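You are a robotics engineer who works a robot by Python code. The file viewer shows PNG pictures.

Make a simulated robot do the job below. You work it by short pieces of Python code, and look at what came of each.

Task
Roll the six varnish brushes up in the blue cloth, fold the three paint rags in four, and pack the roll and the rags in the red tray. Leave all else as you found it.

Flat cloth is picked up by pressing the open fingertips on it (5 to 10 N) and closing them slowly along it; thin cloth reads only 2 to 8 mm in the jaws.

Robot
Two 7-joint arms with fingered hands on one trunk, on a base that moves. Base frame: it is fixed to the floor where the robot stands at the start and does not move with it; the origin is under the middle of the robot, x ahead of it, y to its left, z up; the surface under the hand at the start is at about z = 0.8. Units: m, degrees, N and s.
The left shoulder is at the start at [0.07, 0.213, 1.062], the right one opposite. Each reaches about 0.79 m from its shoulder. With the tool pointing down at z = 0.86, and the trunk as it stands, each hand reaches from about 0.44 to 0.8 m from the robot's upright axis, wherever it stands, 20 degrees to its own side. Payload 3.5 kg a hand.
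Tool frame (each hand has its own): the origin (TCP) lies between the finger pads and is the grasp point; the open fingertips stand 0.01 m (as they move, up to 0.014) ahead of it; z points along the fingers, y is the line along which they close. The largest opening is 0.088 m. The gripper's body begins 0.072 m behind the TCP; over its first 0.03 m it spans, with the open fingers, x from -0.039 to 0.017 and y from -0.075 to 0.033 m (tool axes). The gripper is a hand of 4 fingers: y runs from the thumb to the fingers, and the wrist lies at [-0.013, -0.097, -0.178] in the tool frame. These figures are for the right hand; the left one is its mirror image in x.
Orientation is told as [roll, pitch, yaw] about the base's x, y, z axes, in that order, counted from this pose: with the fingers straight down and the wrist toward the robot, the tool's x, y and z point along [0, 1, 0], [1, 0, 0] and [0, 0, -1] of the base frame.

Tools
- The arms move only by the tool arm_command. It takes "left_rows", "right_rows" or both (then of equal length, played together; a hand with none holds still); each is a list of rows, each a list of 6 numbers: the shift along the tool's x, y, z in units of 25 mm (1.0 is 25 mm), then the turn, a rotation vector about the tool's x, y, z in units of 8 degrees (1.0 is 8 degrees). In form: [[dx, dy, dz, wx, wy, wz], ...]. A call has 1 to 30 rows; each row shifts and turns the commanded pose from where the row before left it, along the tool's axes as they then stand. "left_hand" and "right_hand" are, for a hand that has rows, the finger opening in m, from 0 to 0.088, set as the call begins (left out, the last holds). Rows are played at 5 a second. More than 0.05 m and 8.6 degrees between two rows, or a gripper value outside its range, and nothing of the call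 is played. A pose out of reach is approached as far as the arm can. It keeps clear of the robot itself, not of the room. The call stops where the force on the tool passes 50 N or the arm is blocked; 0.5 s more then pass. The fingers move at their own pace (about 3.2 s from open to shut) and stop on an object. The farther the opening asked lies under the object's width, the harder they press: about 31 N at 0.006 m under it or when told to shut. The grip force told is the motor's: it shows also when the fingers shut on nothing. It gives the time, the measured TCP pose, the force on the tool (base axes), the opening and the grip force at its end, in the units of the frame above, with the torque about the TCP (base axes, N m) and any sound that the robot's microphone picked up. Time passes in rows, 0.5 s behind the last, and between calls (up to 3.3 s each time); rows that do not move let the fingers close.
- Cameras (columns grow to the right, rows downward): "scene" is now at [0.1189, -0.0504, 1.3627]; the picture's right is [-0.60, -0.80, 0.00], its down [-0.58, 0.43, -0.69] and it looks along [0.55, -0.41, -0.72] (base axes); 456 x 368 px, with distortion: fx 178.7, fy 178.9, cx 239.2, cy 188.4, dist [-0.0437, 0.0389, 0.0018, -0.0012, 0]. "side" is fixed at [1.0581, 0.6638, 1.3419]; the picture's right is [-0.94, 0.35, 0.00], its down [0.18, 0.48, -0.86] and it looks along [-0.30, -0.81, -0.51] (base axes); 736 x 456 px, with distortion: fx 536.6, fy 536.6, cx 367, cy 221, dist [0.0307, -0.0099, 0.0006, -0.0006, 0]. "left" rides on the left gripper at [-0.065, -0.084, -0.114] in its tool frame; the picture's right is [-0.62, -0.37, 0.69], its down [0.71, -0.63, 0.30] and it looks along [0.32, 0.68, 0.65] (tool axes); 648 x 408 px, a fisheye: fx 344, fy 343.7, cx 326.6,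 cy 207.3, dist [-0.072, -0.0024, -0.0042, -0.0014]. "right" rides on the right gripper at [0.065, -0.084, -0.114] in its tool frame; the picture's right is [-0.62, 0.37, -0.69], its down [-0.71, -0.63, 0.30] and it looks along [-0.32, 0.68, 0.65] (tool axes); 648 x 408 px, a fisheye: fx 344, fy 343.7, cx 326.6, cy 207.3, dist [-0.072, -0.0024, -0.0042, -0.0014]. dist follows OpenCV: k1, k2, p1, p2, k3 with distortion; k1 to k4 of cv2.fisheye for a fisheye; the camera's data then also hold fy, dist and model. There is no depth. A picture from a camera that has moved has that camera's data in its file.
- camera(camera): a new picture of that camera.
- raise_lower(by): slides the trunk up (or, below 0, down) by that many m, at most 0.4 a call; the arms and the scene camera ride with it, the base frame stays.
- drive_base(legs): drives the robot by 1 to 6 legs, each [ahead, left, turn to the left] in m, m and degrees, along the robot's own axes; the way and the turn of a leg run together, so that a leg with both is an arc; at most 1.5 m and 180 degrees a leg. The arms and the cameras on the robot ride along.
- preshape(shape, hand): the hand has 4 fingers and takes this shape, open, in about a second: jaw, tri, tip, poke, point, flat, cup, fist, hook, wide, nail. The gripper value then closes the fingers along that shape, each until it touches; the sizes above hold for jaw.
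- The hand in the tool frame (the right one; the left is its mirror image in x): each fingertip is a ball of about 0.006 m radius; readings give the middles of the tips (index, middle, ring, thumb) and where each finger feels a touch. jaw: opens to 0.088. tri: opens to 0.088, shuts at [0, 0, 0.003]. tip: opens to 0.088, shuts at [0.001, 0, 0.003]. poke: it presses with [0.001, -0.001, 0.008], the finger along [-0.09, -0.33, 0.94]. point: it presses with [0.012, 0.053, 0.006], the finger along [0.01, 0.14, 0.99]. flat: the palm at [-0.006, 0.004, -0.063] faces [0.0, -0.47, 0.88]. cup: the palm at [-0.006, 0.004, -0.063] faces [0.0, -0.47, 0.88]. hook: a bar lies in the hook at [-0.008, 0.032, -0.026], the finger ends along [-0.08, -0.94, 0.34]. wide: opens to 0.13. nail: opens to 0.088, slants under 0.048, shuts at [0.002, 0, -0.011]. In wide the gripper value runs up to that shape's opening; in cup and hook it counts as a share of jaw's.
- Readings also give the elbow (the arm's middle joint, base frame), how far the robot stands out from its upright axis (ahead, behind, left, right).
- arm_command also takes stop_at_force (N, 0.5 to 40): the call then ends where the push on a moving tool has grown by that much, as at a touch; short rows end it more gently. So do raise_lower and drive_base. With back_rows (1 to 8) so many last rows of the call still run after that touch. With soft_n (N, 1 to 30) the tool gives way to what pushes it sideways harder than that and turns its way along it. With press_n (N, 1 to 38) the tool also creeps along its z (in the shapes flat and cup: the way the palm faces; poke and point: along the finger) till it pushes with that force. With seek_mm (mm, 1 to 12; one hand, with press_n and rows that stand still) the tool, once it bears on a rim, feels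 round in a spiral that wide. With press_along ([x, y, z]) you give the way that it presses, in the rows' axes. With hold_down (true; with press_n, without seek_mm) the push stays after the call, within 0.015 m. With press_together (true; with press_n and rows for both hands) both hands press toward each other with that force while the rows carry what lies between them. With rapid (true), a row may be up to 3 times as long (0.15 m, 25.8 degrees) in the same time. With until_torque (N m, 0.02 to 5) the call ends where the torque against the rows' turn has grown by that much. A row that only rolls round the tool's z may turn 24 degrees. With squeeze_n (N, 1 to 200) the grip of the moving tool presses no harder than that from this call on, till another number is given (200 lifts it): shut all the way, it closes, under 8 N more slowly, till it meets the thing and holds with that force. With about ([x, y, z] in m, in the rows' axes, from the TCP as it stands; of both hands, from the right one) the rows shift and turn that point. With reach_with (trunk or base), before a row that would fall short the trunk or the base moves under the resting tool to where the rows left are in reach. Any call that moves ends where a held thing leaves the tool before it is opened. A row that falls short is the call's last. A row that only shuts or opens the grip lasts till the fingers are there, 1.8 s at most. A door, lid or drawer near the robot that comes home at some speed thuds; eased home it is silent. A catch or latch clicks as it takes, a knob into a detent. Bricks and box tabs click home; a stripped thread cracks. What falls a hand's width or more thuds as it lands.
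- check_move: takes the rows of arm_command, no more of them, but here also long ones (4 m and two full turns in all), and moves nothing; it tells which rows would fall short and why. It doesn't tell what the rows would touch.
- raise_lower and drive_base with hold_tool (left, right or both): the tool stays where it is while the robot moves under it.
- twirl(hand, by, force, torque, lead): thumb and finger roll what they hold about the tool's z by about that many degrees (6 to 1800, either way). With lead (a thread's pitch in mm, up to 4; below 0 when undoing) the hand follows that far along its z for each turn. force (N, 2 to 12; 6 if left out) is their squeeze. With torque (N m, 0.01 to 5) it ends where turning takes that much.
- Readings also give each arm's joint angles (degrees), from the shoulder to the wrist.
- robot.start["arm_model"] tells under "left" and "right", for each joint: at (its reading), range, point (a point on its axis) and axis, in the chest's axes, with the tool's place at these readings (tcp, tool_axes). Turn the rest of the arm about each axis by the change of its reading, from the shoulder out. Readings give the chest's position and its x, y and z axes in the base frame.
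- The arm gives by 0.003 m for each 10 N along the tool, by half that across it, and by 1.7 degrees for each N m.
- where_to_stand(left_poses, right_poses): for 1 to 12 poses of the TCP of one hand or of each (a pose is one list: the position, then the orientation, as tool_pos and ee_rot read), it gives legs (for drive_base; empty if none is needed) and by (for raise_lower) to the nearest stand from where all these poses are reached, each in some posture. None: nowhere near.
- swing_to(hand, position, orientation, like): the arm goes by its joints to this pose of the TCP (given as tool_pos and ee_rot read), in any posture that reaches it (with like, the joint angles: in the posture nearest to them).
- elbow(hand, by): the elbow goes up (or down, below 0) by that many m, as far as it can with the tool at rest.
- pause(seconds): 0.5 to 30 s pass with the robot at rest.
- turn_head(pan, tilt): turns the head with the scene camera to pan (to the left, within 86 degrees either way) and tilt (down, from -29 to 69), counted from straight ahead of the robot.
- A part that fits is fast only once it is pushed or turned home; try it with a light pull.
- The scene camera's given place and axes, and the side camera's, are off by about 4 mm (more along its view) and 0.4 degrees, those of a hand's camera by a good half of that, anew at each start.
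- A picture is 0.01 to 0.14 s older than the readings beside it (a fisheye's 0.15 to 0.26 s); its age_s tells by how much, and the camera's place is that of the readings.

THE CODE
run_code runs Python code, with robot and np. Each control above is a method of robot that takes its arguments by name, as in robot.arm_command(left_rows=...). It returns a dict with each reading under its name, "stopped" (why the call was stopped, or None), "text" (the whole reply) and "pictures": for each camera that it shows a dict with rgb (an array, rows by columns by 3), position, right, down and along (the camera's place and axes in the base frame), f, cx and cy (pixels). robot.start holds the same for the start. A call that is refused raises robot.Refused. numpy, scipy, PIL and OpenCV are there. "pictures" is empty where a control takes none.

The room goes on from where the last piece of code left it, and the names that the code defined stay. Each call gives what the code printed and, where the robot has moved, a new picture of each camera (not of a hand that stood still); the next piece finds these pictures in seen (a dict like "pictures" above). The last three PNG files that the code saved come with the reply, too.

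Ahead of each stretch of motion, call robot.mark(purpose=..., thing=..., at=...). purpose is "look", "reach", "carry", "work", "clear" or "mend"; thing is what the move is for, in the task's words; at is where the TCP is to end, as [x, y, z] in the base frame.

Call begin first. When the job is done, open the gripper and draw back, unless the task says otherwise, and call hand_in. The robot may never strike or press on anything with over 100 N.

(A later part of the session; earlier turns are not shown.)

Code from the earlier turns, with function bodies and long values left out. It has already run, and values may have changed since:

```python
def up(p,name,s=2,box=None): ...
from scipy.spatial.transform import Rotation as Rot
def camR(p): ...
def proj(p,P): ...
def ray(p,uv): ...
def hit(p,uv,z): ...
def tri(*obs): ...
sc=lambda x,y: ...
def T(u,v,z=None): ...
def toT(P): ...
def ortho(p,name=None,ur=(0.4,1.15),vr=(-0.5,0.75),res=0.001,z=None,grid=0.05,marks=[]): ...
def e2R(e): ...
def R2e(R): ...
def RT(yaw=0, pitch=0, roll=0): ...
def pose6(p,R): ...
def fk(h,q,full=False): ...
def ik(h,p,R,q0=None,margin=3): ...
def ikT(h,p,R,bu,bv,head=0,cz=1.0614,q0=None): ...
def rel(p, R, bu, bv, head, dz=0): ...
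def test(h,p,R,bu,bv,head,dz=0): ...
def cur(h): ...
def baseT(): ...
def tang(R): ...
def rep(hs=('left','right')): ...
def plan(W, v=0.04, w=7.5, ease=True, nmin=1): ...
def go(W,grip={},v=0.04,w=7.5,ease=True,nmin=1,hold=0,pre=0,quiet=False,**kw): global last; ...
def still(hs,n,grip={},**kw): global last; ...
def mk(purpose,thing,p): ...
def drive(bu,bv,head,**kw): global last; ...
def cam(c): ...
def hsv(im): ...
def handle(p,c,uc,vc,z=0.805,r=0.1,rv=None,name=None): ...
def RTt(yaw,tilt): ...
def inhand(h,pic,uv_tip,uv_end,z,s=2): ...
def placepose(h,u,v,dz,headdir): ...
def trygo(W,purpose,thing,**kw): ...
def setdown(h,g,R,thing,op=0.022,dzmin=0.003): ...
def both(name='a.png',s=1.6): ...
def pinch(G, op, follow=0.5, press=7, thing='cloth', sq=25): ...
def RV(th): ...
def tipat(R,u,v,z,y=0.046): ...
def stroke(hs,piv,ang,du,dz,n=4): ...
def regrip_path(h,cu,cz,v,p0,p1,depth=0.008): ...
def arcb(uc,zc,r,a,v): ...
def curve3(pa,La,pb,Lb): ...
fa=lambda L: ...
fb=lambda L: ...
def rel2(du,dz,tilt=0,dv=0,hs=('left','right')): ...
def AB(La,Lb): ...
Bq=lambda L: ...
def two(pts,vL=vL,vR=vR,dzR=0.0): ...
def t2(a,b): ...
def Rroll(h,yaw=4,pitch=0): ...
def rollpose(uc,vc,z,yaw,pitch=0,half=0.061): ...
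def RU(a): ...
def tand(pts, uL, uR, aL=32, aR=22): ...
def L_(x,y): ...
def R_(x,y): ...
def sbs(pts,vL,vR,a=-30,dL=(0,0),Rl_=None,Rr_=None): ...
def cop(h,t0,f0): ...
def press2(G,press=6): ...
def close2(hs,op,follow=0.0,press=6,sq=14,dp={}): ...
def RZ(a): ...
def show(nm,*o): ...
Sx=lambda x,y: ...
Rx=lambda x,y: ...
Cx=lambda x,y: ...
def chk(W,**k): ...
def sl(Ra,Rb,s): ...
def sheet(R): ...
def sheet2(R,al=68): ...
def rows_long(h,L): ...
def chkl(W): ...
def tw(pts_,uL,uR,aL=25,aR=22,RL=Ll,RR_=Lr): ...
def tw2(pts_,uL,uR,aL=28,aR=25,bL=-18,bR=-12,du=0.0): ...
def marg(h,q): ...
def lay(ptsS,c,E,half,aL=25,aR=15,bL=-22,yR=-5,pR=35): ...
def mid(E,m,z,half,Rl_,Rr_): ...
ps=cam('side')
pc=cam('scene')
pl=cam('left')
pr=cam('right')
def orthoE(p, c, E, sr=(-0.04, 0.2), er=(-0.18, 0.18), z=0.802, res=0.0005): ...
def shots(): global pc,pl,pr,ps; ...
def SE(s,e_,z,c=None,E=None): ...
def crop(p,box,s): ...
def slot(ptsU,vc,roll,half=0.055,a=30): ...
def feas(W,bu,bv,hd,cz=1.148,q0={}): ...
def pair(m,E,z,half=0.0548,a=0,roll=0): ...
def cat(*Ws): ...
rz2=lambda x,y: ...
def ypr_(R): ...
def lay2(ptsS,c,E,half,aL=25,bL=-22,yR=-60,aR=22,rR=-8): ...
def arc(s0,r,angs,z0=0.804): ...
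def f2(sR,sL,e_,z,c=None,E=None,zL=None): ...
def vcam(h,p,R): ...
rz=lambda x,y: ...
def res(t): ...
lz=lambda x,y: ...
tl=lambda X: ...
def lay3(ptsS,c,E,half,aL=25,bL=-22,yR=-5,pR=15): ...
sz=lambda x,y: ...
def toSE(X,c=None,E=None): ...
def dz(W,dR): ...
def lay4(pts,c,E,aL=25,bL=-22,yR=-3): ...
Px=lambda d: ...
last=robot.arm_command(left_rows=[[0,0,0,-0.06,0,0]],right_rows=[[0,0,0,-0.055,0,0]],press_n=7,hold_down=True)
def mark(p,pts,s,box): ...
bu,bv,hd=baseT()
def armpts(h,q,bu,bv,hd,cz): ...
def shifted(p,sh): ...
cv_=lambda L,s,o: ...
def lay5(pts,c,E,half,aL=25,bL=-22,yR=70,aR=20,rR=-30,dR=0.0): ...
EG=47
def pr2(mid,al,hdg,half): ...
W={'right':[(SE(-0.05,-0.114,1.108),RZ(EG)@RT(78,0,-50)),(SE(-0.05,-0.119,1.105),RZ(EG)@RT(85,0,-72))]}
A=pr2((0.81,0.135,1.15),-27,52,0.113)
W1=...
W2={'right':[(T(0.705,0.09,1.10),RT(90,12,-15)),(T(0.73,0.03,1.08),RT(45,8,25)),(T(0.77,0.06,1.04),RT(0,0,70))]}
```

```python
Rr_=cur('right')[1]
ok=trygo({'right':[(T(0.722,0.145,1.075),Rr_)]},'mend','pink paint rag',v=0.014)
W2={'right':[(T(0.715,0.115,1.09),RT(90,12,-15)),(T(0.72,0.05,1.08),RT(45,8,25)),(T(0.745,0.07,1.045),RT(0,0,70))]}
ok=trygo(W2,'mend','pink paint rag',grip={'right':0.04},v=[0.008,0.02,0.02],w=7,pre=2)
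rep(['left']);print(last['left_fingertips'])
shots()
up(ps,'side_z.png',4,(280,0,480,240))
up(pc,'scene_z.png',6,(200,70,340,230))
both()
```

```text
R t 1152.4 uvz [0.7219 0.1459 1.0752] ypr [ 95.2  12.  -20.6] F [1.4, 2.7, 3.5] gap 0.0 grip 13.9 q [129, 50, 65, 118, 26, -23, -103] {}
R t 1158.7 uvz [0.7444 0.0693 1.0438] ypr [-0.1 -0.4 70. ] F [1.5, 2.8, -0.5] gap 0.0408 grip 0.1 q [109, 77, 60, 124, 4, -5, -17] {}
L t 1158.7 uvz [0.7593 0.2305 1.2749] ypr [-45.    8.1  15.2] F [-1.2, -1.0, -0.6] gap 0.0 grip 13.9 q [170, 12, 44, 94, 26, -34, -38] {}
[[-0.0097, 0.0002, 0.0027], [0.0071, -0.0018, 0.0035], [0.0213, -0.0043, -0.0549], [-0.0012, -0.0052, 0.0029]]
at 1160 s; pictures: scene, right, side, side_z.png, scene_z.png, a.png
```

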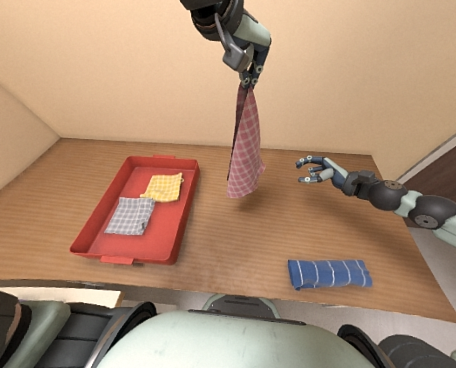

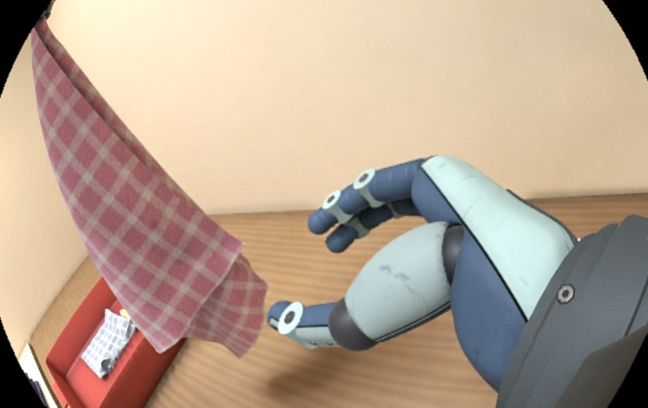

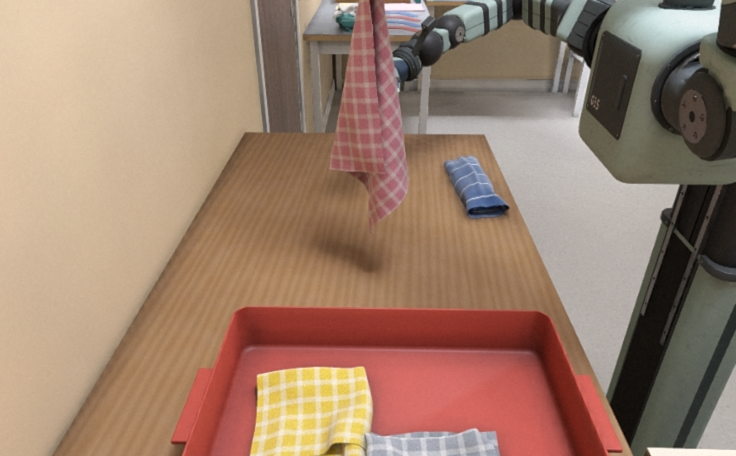

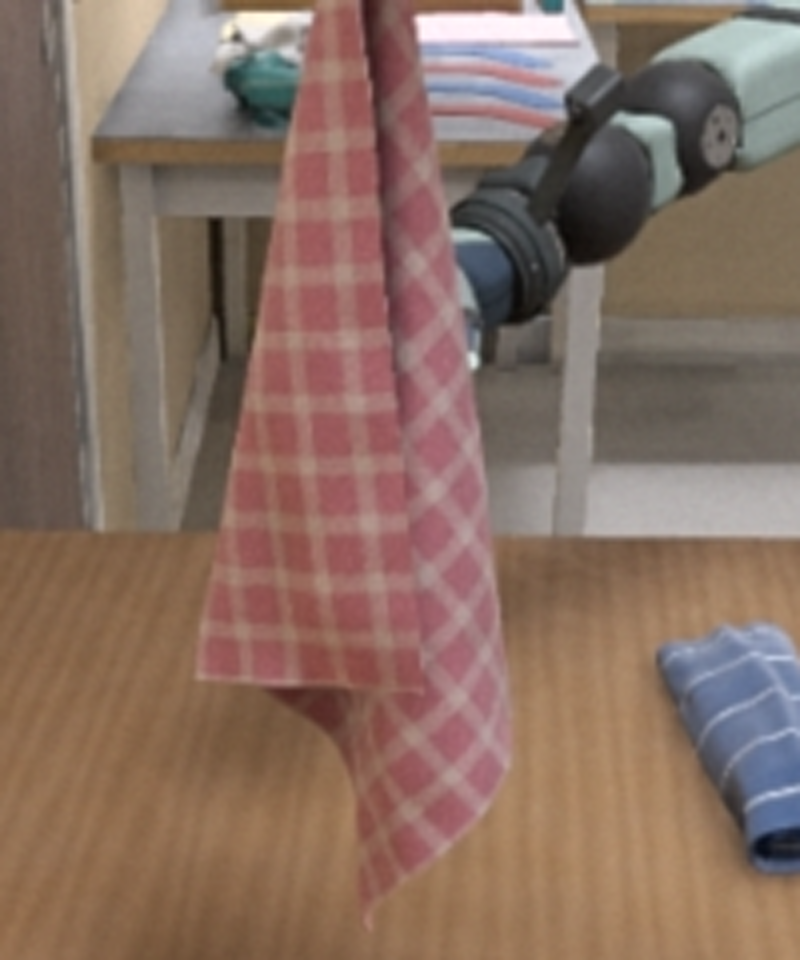

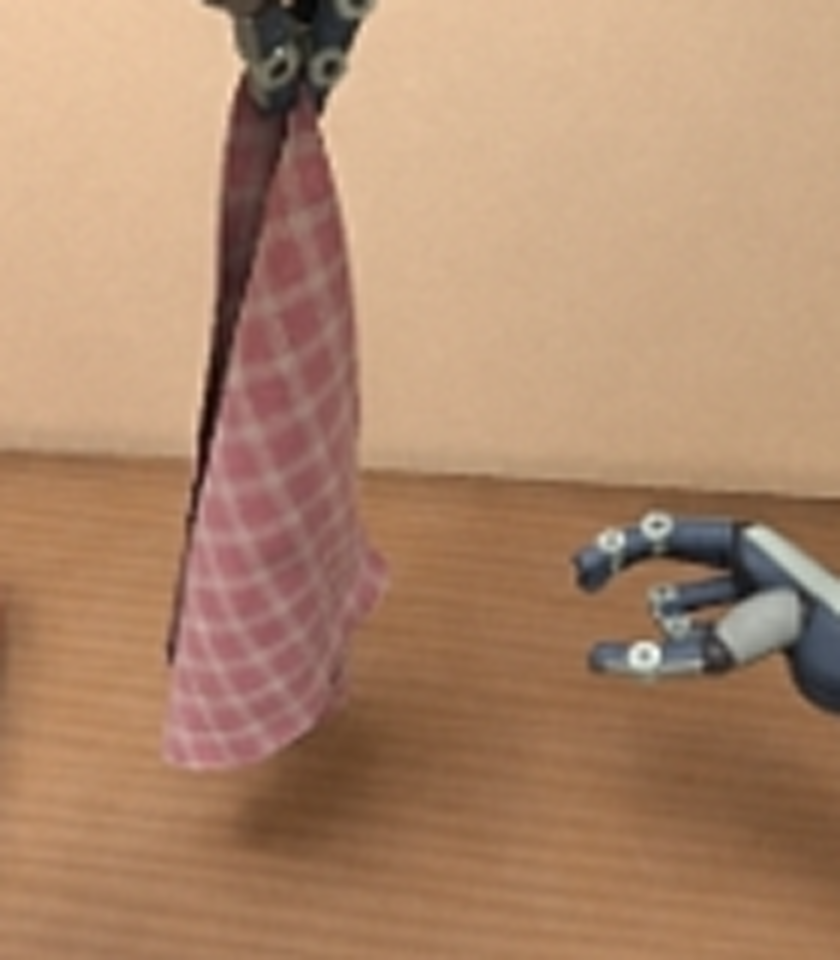

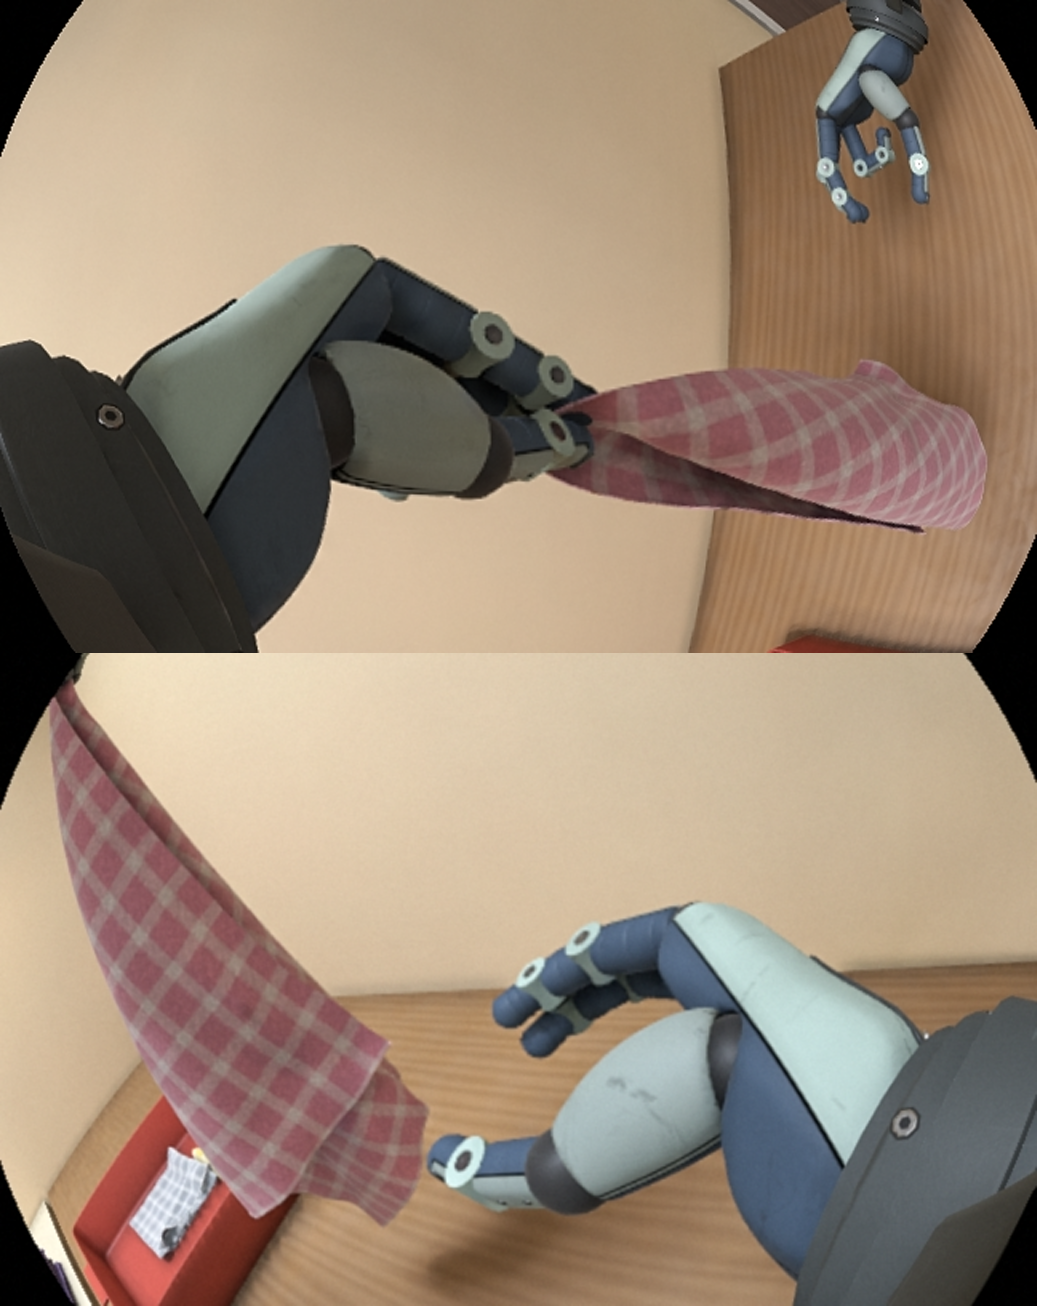

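```python
acc=np.mean([cam('right')['rgb'].astype(float) for i in range(3)],0).astype(np.uint8)
up(acc,'r.png',7,(150,170,290,370))
acc=np.mean([cam('left')['rgb'].astype(float) for i in range(3)],0).astype(np.uint8)
up(acc,'l.png',8,(490,200,630,340))
acc=np.mean([cam('scene')['rgb'].astype(float) for i in range(3)],0).astype(np.uint8)
up(acc,'c.png',16,(220,140,280,205))
X=show('A',(pr,(243,244)),(pl,(541,226)));print(np.linalg.norm(X-cur('left')[0]))
X=show('A',(pr,(243,244)),(pc,(264.5,165.5)));print(np.linalg.norm(X-cur('left')[0]))
X=show('bump',(pr,(267,286)),(pl,(541,226)));print(np.linalg.norm(X-cur('left')[0]))
X=show('bump',(pr,(267,286)),(pc,(264.5,165.5)));print(np.linalg.norm(X-cur('left')[0]))
```

```text
A [0.7906 0.1663 1.0113] [0.0008 0.0008]
0.2731481567234928
A [0.7888 0.1647 1.0113] [0.0021 0.0021]
0.2732604300432935
bump [0.7956 0.1622 0.9741] [0.011 0.011]
0.3106012445004929
bump [0.7928 0.1609 0.9833] [0.014 0.014]
0.30162157708074033
at 1160 s; pictures: r.png, l.png, c.png
```

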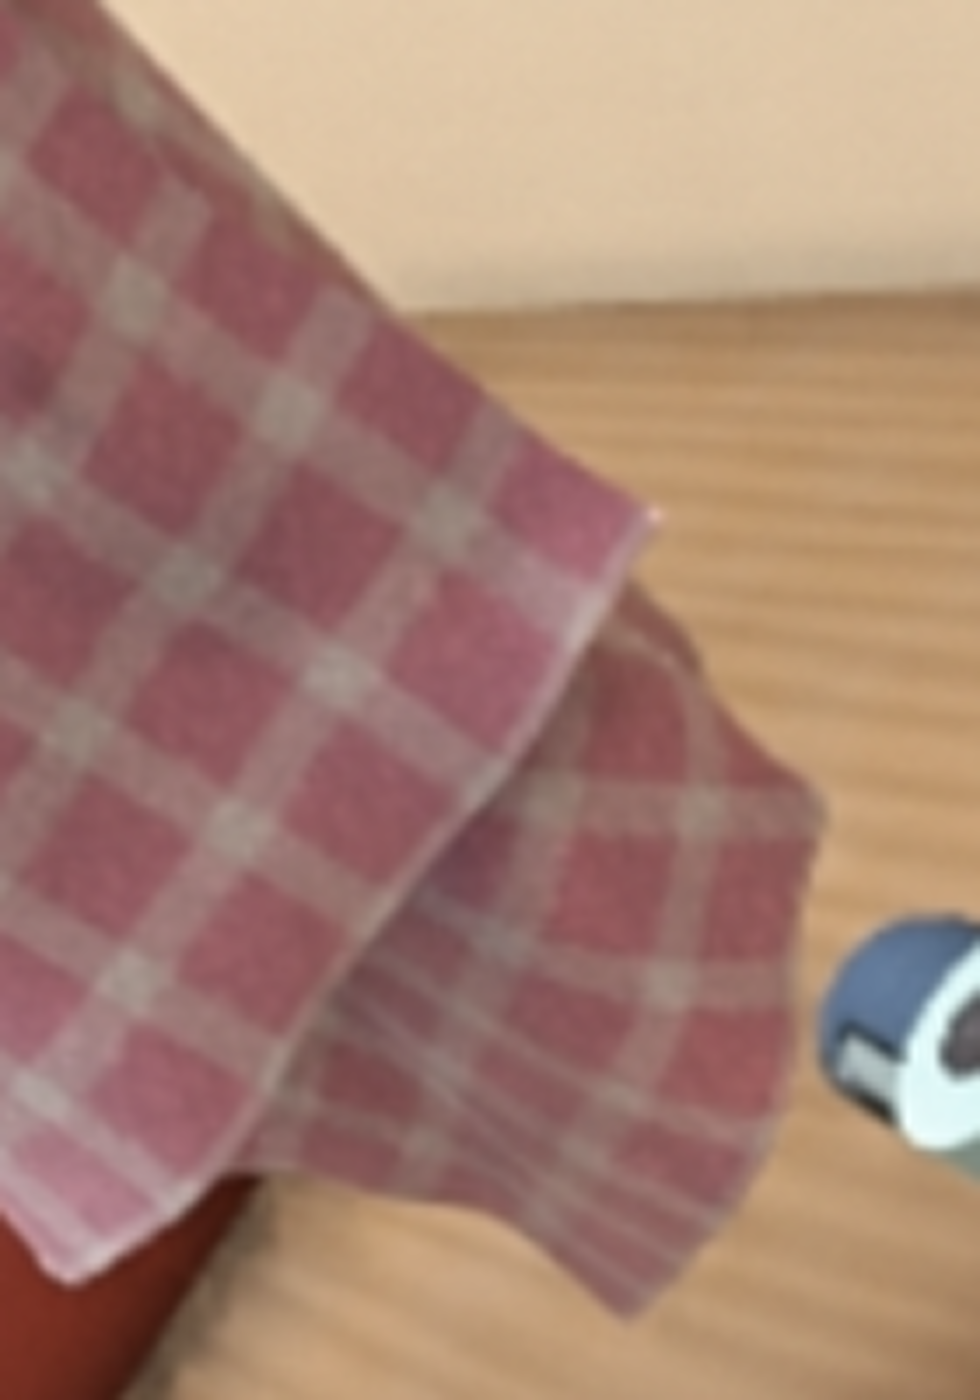

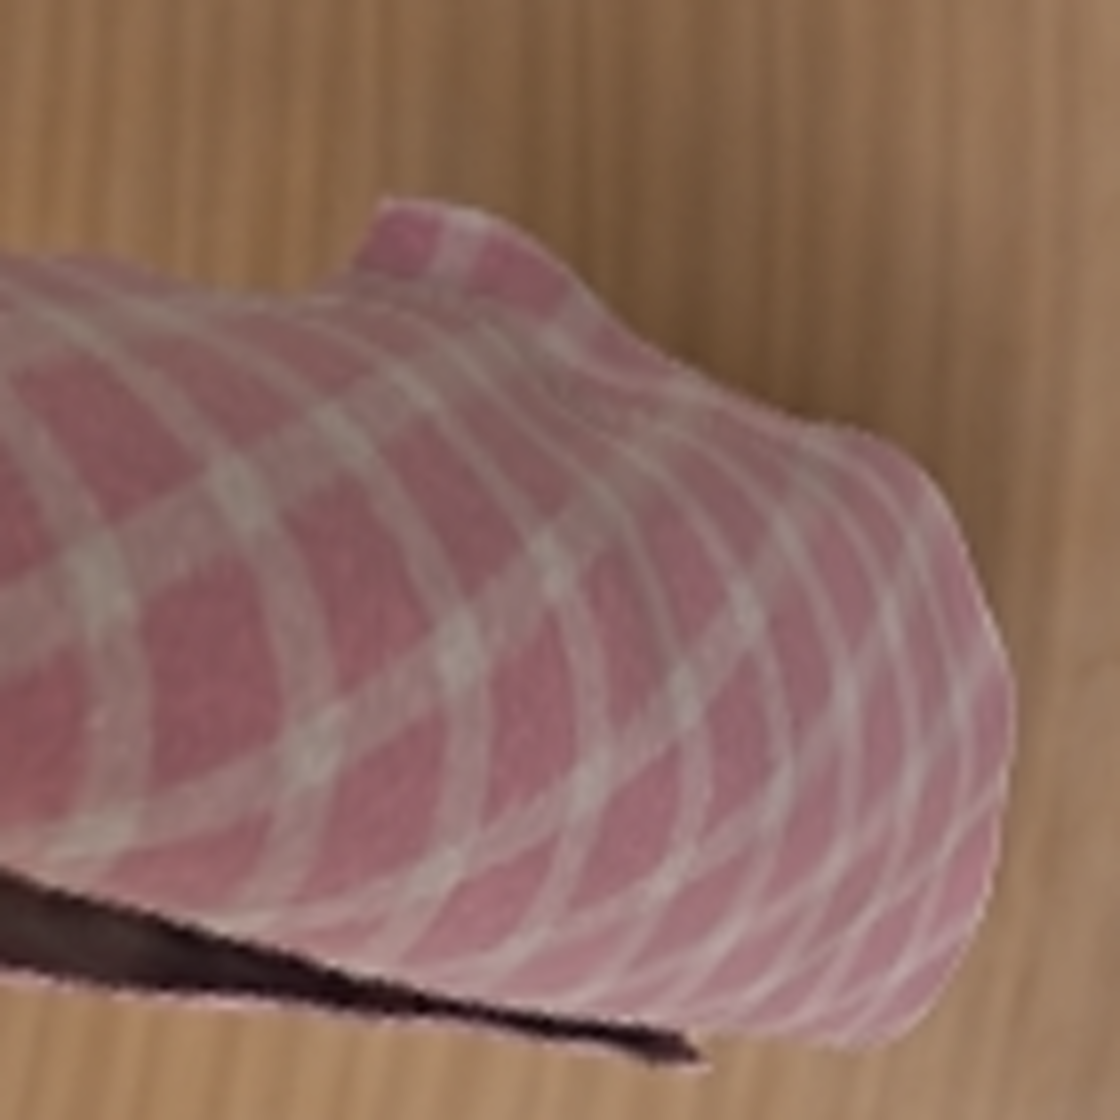

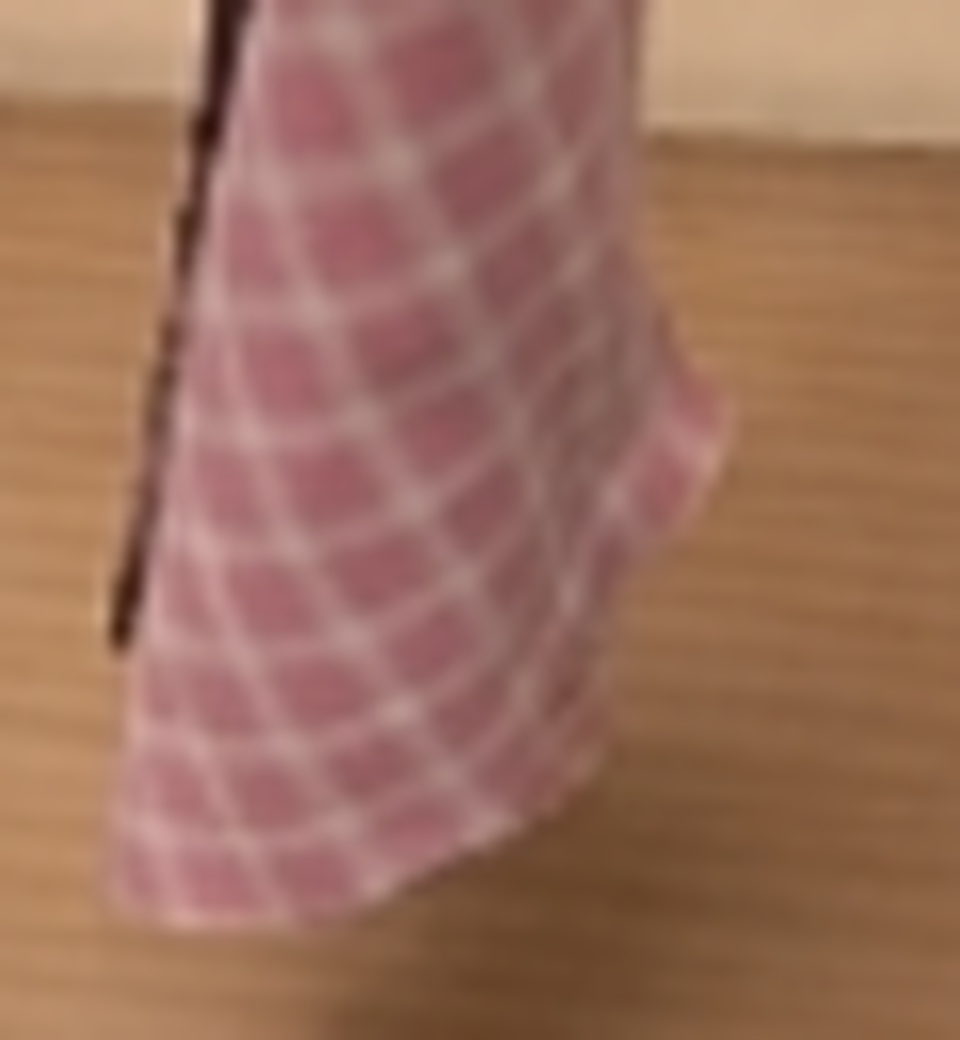

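```python
Rp=cv_([(660,515),(592,622),(488,778),(372,918),(270,1075)],7,(150,170));Lp=cv_([(385,203),(465,210),(582,297),(690,385),(815,432)],8,(490,200))
H=[show('hem%d'%i,(pr,a),(pl,b)) for i,(a,b) in enumerate(zip(Rp,Lp))]
Rp2=cv_([(447,525),(335,675),(235,830)],7,(150,170));Lp2=cv_([(450,285),(550,345),(660,425)],8,(490,200))
Gd=[show('g%d'%i,(pr,a),(pl,b)) for i,(a,b) in enumerate(zip(Rp2,Lp2))]
show('B',(pr,cv_([(630,1322)],7,(150,170))[0]),(ps,(371.5,231.5)))
c=curve3(pr,cv_([(828,810),(790,1100),(690,650)],7,(150,170)),ps,[(345,172),(355,175),(365,184),(369,195),(370,215),(371.5,231)]);print(c.round(4))
for H_ in H[1:]:
    d=toT(H[0])-toT(H_);print(np.degrees(np.arctan2(d[1],d[0])).round(1),np.degrees(np.arctan2(d[2],np.hypot(d[0],d[1]))).round(1))
```

```text
hem0 [0.7929 0.1656 1.0121] [0.0009 0.0009]
hem1 [0.7796 0.1675 1.01  ] [0.0015 0.0015]
hem2 [0.7636 0.1792 1.0007] [0.0014 0.0014]
hem3 [0.747  0.1913 0.994 ] [0.0018 0.0018]
hem4 [0.7268 0.1983 0.9885] [0.0021 0.0021]
g0 [0.7772 0.1792 1.0239] [0.0001 0.0001]
g1 [0.7611 0.1878 1.0189] [0.0017 0.0017]
g2 [0.7448 0.1983 1.0111] [0.0026 0.0026]
B [0.7502 0.2421 0.8717] [0.0008 0.0008]
[[0.7978 0.1805 0.9523 0.0008]
 [0.7664 0.1801 0.9324 0.    ]
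 [0.8022 0.2013 0.9662 0.0077]]
-8.2 9.0
-24.9 19.4
-29.3 19.0
-26.3 17.7
at 1160 s; pictures: none, as the robot has not moved
```

```python
Atip=T(0.7915,0.166,1.0118)
q0r=np.array(last['right_joint angles'],float)
def Rz_(d): return Rot.from_euler('z',d,degrees=True).as_matrix()
for yaw,roll,tw in ((65,70,0),(65,70,20),(65,70,-20),(55,70,20),(55,70,-20),(50,60,-20)):
    R=RT(yaw,0,roll)@Rz_(tw)
    q,e=ikT('right',Atip,R,bu,bv,hd,1.147,q0r);a=armpts('right',q,bu,bv,hd,1.147)
    print(yaw,roll,tw,round(e,2),q.round().astype(int),'y up',R[2,1].round(2),a[3],a[5])
    print('   ',np.array([R.T@(X-Atip) for X in (H[1],H[2],Gd[0],Gd[1])]).round(3).tolist(),(R.T@(cur('left')[0]-Atip)).round(3))
```

```text
65 70 0 0.01 [ 88  16  68  36  -1 -94 -27] y up 0.0 [ 0.625 -0.058  1.126] [0.906 0.006 1.061]
    [[0.002, -0.004, 0.011], [0.0, 0.0, 0.033], [0.018, 0.006, 0.013], [0.019, 0.007, 0.032]] [ 0.267  0.045 -0.037]
65 70 20 0.0 [ 97  18  57  46   2 -85 -15] y up -0.32 [ 0.623 -0.07   1.168] [0.896 0.012 1.093]
    [[0.001, -0.004, 0.011], [0.0, 0.0, 0.033], [0.019, -0.0, 0.013], [0.02, -0.0, 0.032]] [ 0.266 -0.049 -0.037]
65 70 -20 3.85 [  80    4   78   11    0 -111  -43] y up 0.32 [0.626 0.004 1.09 ] [0.915 0.008 1.032]
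    [[0.003, -0.003, 0.011], [0.0, 0.0, 0.033], [0.015, 0.012, 0.013], [0.016, 0.013, 0.032]] [ 0.235  0.133 -0.037]
55 70 20 0.0 [100  26  59  61   6 -70 -13] y up -0.32 [ 0.608 -0.112  1.181] [ 0.868 -0.004  1.093]
    [[-0.0, -0.006, 0.011], [-0.002, -0.005, 0.032], [0.018, -0.004, 0.014], [0.018, -0.006, 0.033]] [ 0.264 -0.06  -0.03 ]
55 70 -20 0.0 [ 81  22  80  43  -5 -88 -38] y up 0.32 [ 0.615 -0.086  1.099] [ 0.891 -0.01   1.03 ]
    [[0.004, -0.005, 0.011], [0.002, -0.005, 0.032], [0.016, 0.009, 0.014], [0.018, 0.007, 0.033]] [ 0.241  0.124 -0.03 ]
50 60 -20 0.0 [ 89  29  69  58  -9 -74 -39] y up 0.3 [ 0.606 -0.12   1.135] [ 0.871 -0.014  1.062]
    [[0.005, -0.005, 0.01], [0.008, -0.006, 0.031], [0.019, 0.008, 0.011], [0.024, 0.006, 0.029]] [ 0.235  0.116 -0.074]
at 1160 s; pictures: none, as the robot has not moved
```

```python
Rg=RT(61,0,70)@Rz_(18);pr1=pr;pl1=pl
W={'right':[(T(0.80,0.095,1.042),sl(cur('right')[1],Rg,0.55)),(Atip+Rg@np.array([0.013,-0.001,-0.045]),Rg)]}
ok=trygo(W,'mend','pink paint rag',grip={'right':0.034},v=0.02,w=7)
shots();up(pr,'r.png',4,(150,130,400,380));up(pl,'l.png',6,(470,150,640,340))
```

```text
R t 1161.9 uvz [0.8276 0.1512 1.0388] ypr [ 54.6 -16.9  68.9] F [0.4, 2.3, -0.1] gap 0.0326 grip 0.1 q [96, 15, 60, 34, 6, -91, -17] {}
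at 1163 s; pictures: scene, right, side, r.png, l.png
```

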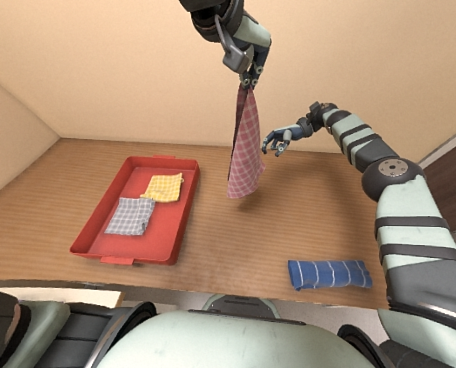

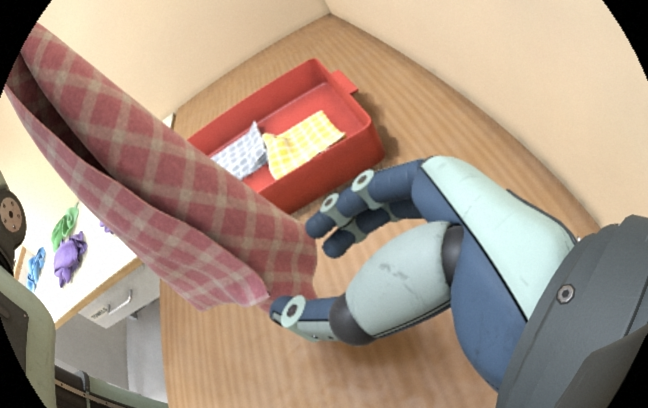

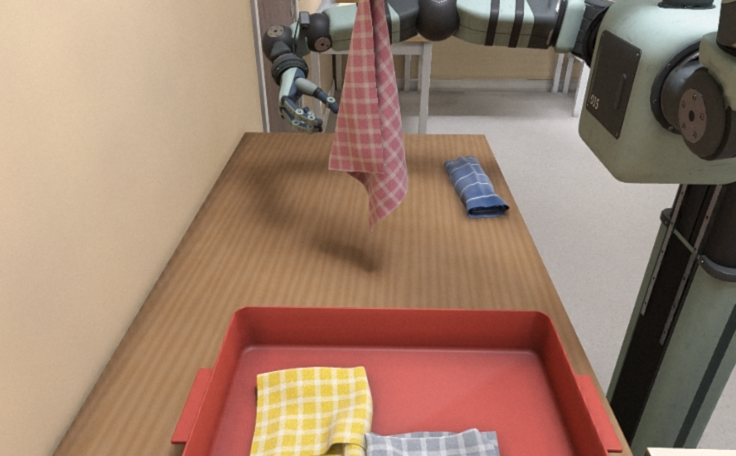

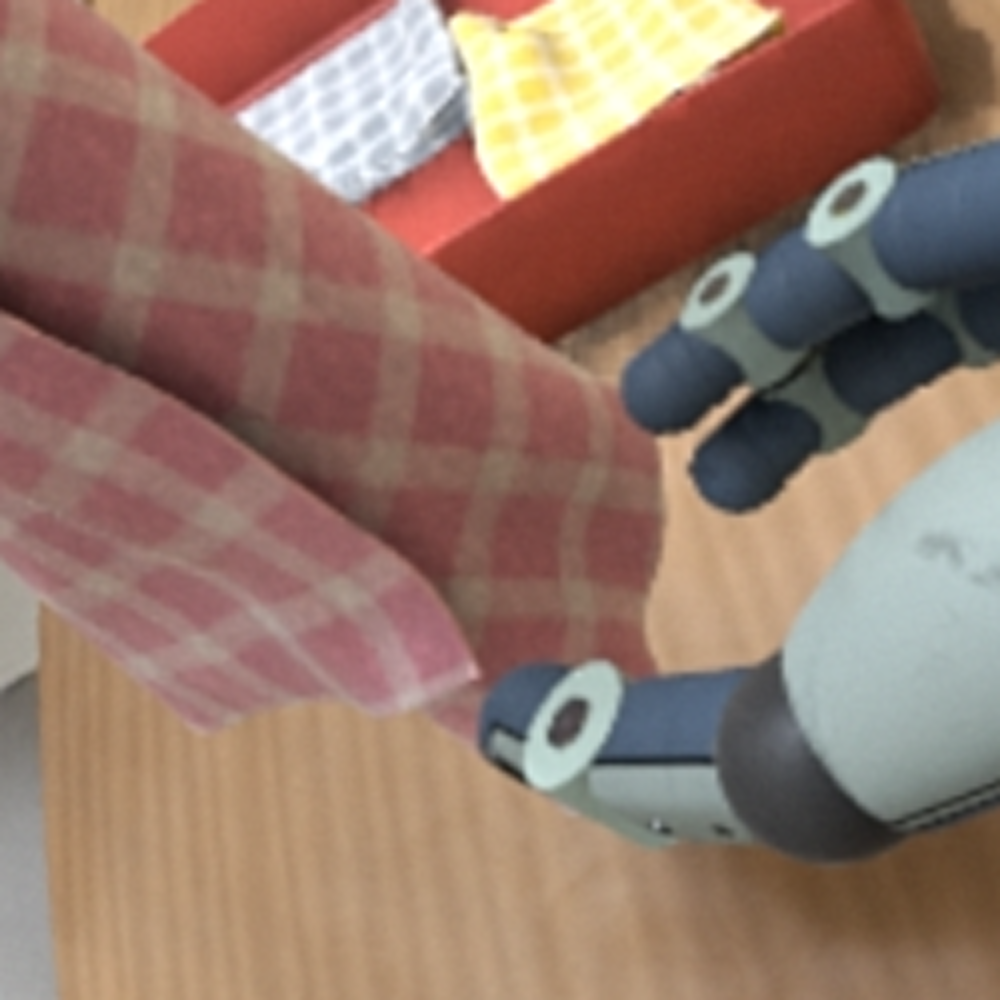

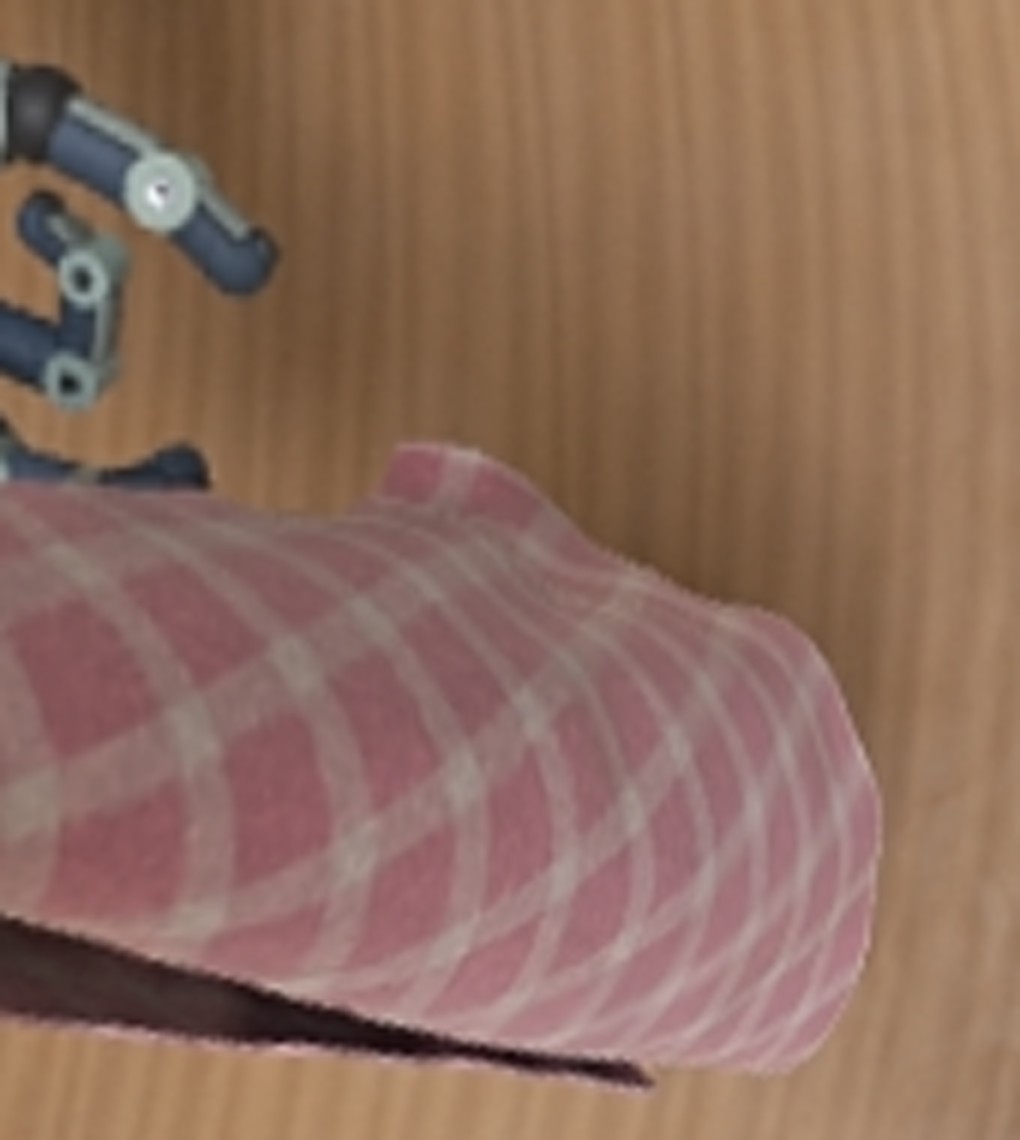

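```python
p,R=cur('right')
a=cv_([(474,672),(392,708),(372,662),(292,607)],4,(150,130))
b=cv_([(660,515),(592,622),(447,525)],7,(150,170))
for nm,obs in (('tip rr',((pr,a[0]),(pr1,b[0]))),('tip rl',((pr,a[0]),(pl,cv_([(397,446)],6,(470,150))[0]))),('hem1',((pr,a[1]),(pr1,b[1]))),('g0',((pr,a[2]),(pr1,b[2]))),('g0b',((pr,a[3]),(pr1,b[2])))):
    X,e=tri(*obs);print(nm,(R.T@(X-p)).round(4),np.round(e,4))
# far silhouette of the layer behind
c=curve3(pr,cv_([(330,190),(450,275),(550,340),(620,390)],4,(150,130)),ps,[(345,80),(338,115),(333,145),(329,169),(345,172),(360,180)])
print(np.array([R.T@(T(*x[:3])-p) for x in c]).round(4),c[:,3].round(4))
print(last['right_fingertips'])
```

```text
tip rr [-0.012  -0.0008  0.0453] [0.0011 0.0011]
tip rl [-0.0089 -0.0018  0.0417] [0.0009 0.0009]
hem1 [-0.0104 -0.0079  0.0584] [0.0016 0.0016]
g0 [ 0.0023 -0.0049  0.0575] [0.004 0.004]
g0b [ 0.0092 -0.0062  0.0592] [0.0029 0.0029]
[[ 0.049   0.0405  0.0465]
 [ 0.0251  0.0513  0.0519]
 [-0.004   0.0786  0.077 ]
 [-0.0141  0.0682  0.0599]] [0.0001 0.0002 0.     0.    ]
[[0.0071, 0.0231, 0.003], [-0.0071, 0.0235, 0.0032], [-0.021, -0.0058, -0.0458], [-0.0009, -0.0233, 0.0031]]
at 1163 s; pictures: none, as the robot has not moved
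```

```python
p,R=cur('right')
ok=trygo({'right':[(p+R@np.array([0.004,-0.004,0.058]),R)]},'mend','pink paint rag',v=0.016)
shots();up(pr,'r.png',4,(170,130,420,380));up(pl,'l.png',6,(470,150,640,340))
p,R=cur('right');print(((proj(pr,p+R@np.array([0,0,0.003]))-[170,130])*4).round())
```

```text
R t 1164.1 uvz [0.7763 0.1762 1.0239] ypr [ 54.5 -16.9  68.9] F [1.1, 2.6, 0.3] gap 0.0326 grip 0.0 q [101, 25, 60, 64, 8, -72, -18] {}
[539. 566.]
at 1165 s; pictures: scene, right, side, r.png, l.png
```

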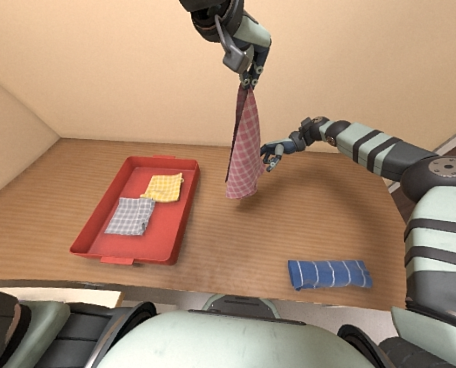

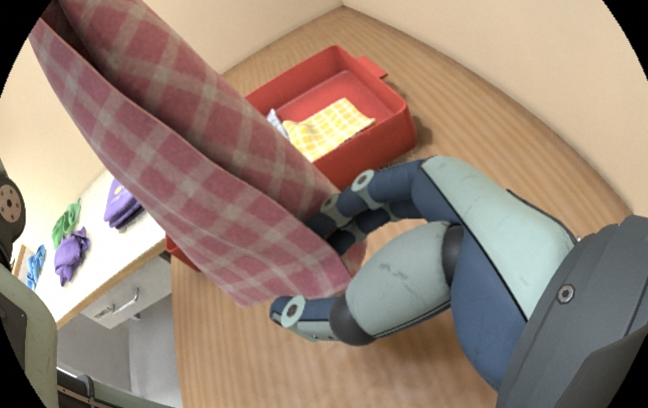

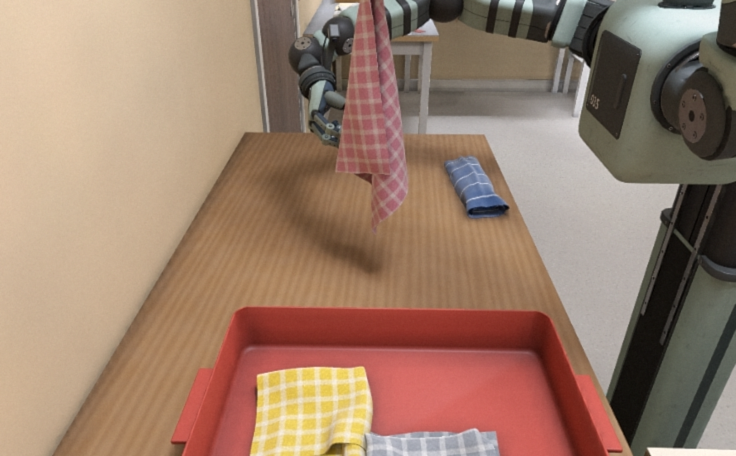

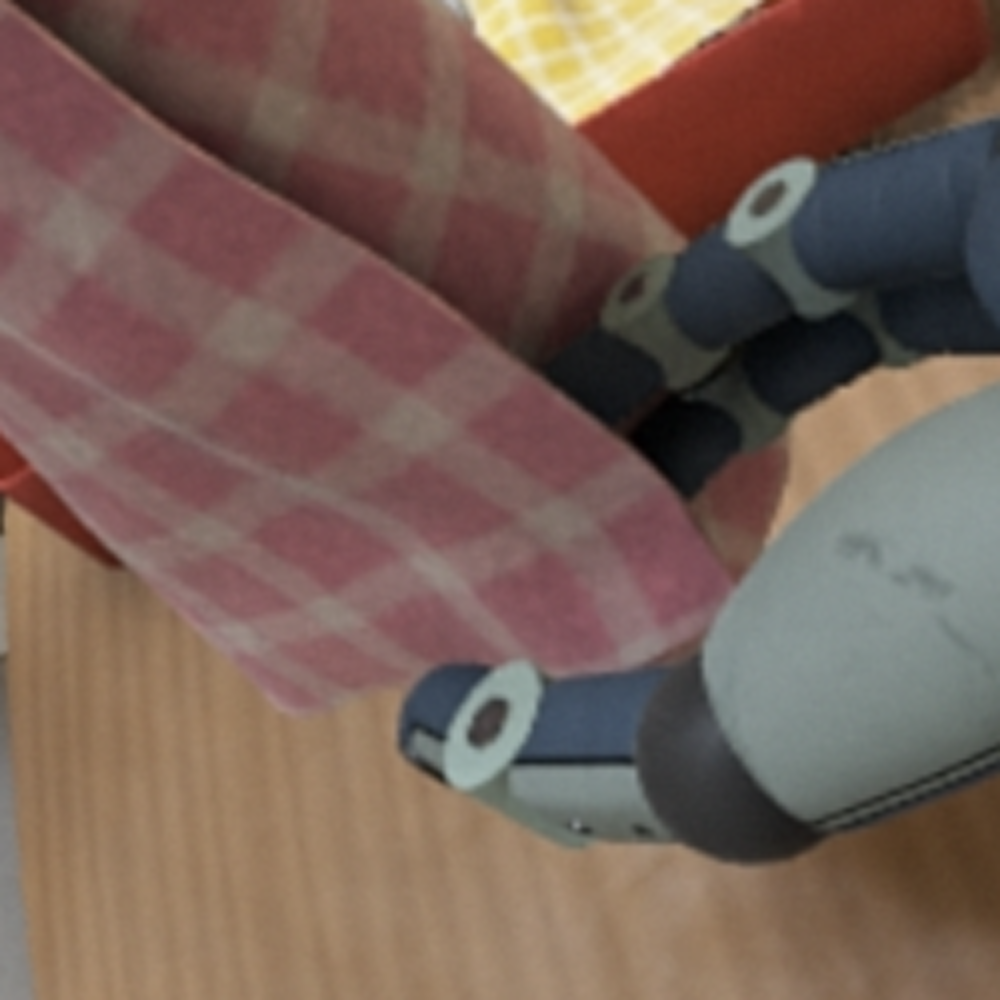

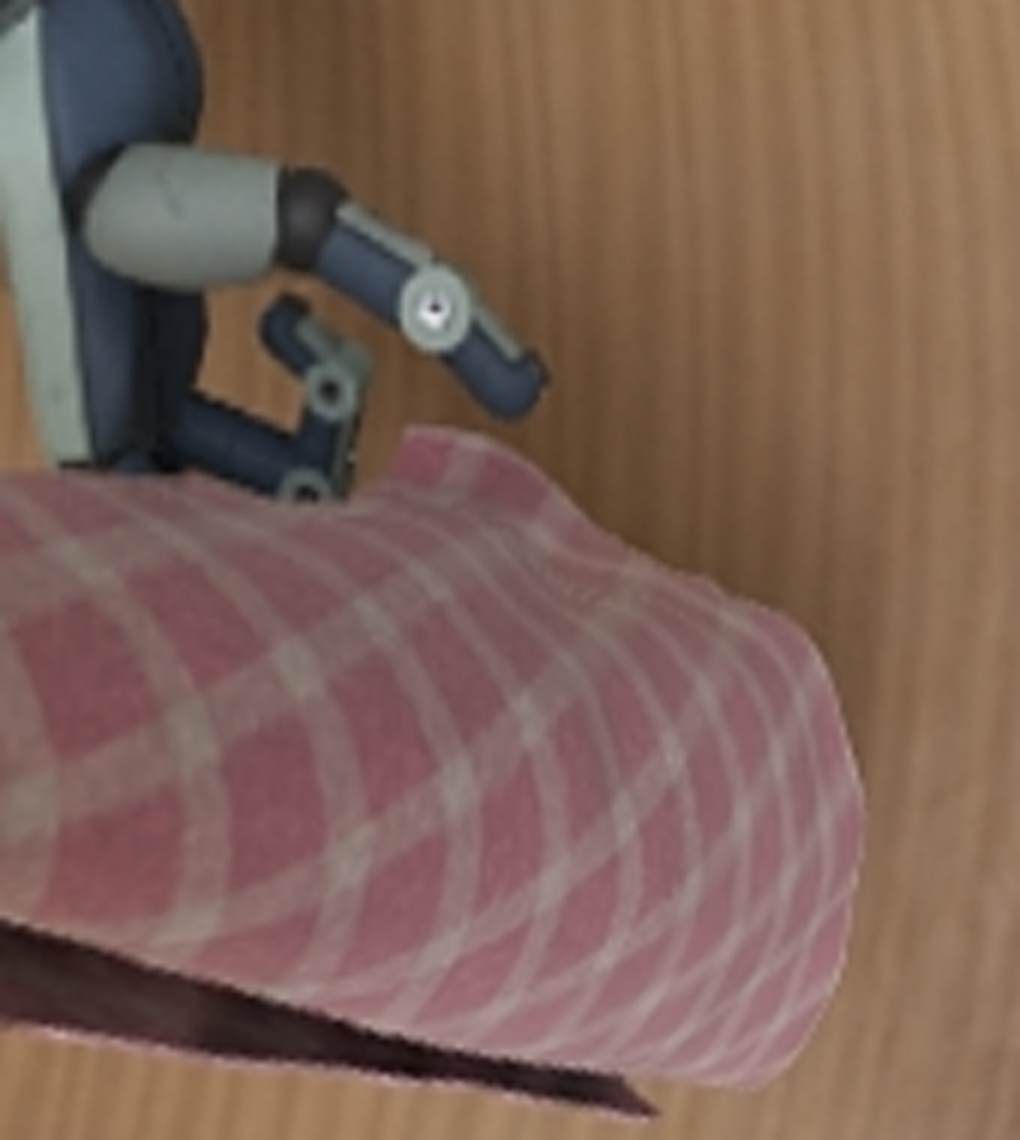

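```python
p,R=cur('right')
ok=trygo({'right':[(p+R@np.array([-0.001,0,-0.003]),R)]},'mend','pink paint rag',grip={'right':0},v=0.002,hold=5,squeeze_n=14)
print(last['right_fingertips'],last['left_fingertips'],np.linalg.norm(cur('left')[0]-cur('right')[0]))
shots();up(pr,'r.png',4,(170,130,420,380))
```

```text
R t 1168.4 uvz [0.7795 0.1742 1.0242] ypr [ 54.5 -16.9  68.9] F [0.6, 2.4, 0.0] gap 0.0 grip 14.1 q [101, 25, 60, 62, 8, -73, -18] {}
[[0.0084, 0.0044, 0.0038], [-0.007, 0.004, 0.005], [-0.0211, -0.0054, -0.0471], [0.0004, -0.0061, 0.0034]] [[-0.0097, 0.0002, 0.0027], [0.0071, -0.0018, 0.0035], [0.0213, -0.0043, -0.0549], [-0.0012, -0.0052, 0.0029]] 0.2577612461174099
at 1169 s; pictures: scene, right, side, r.png
```

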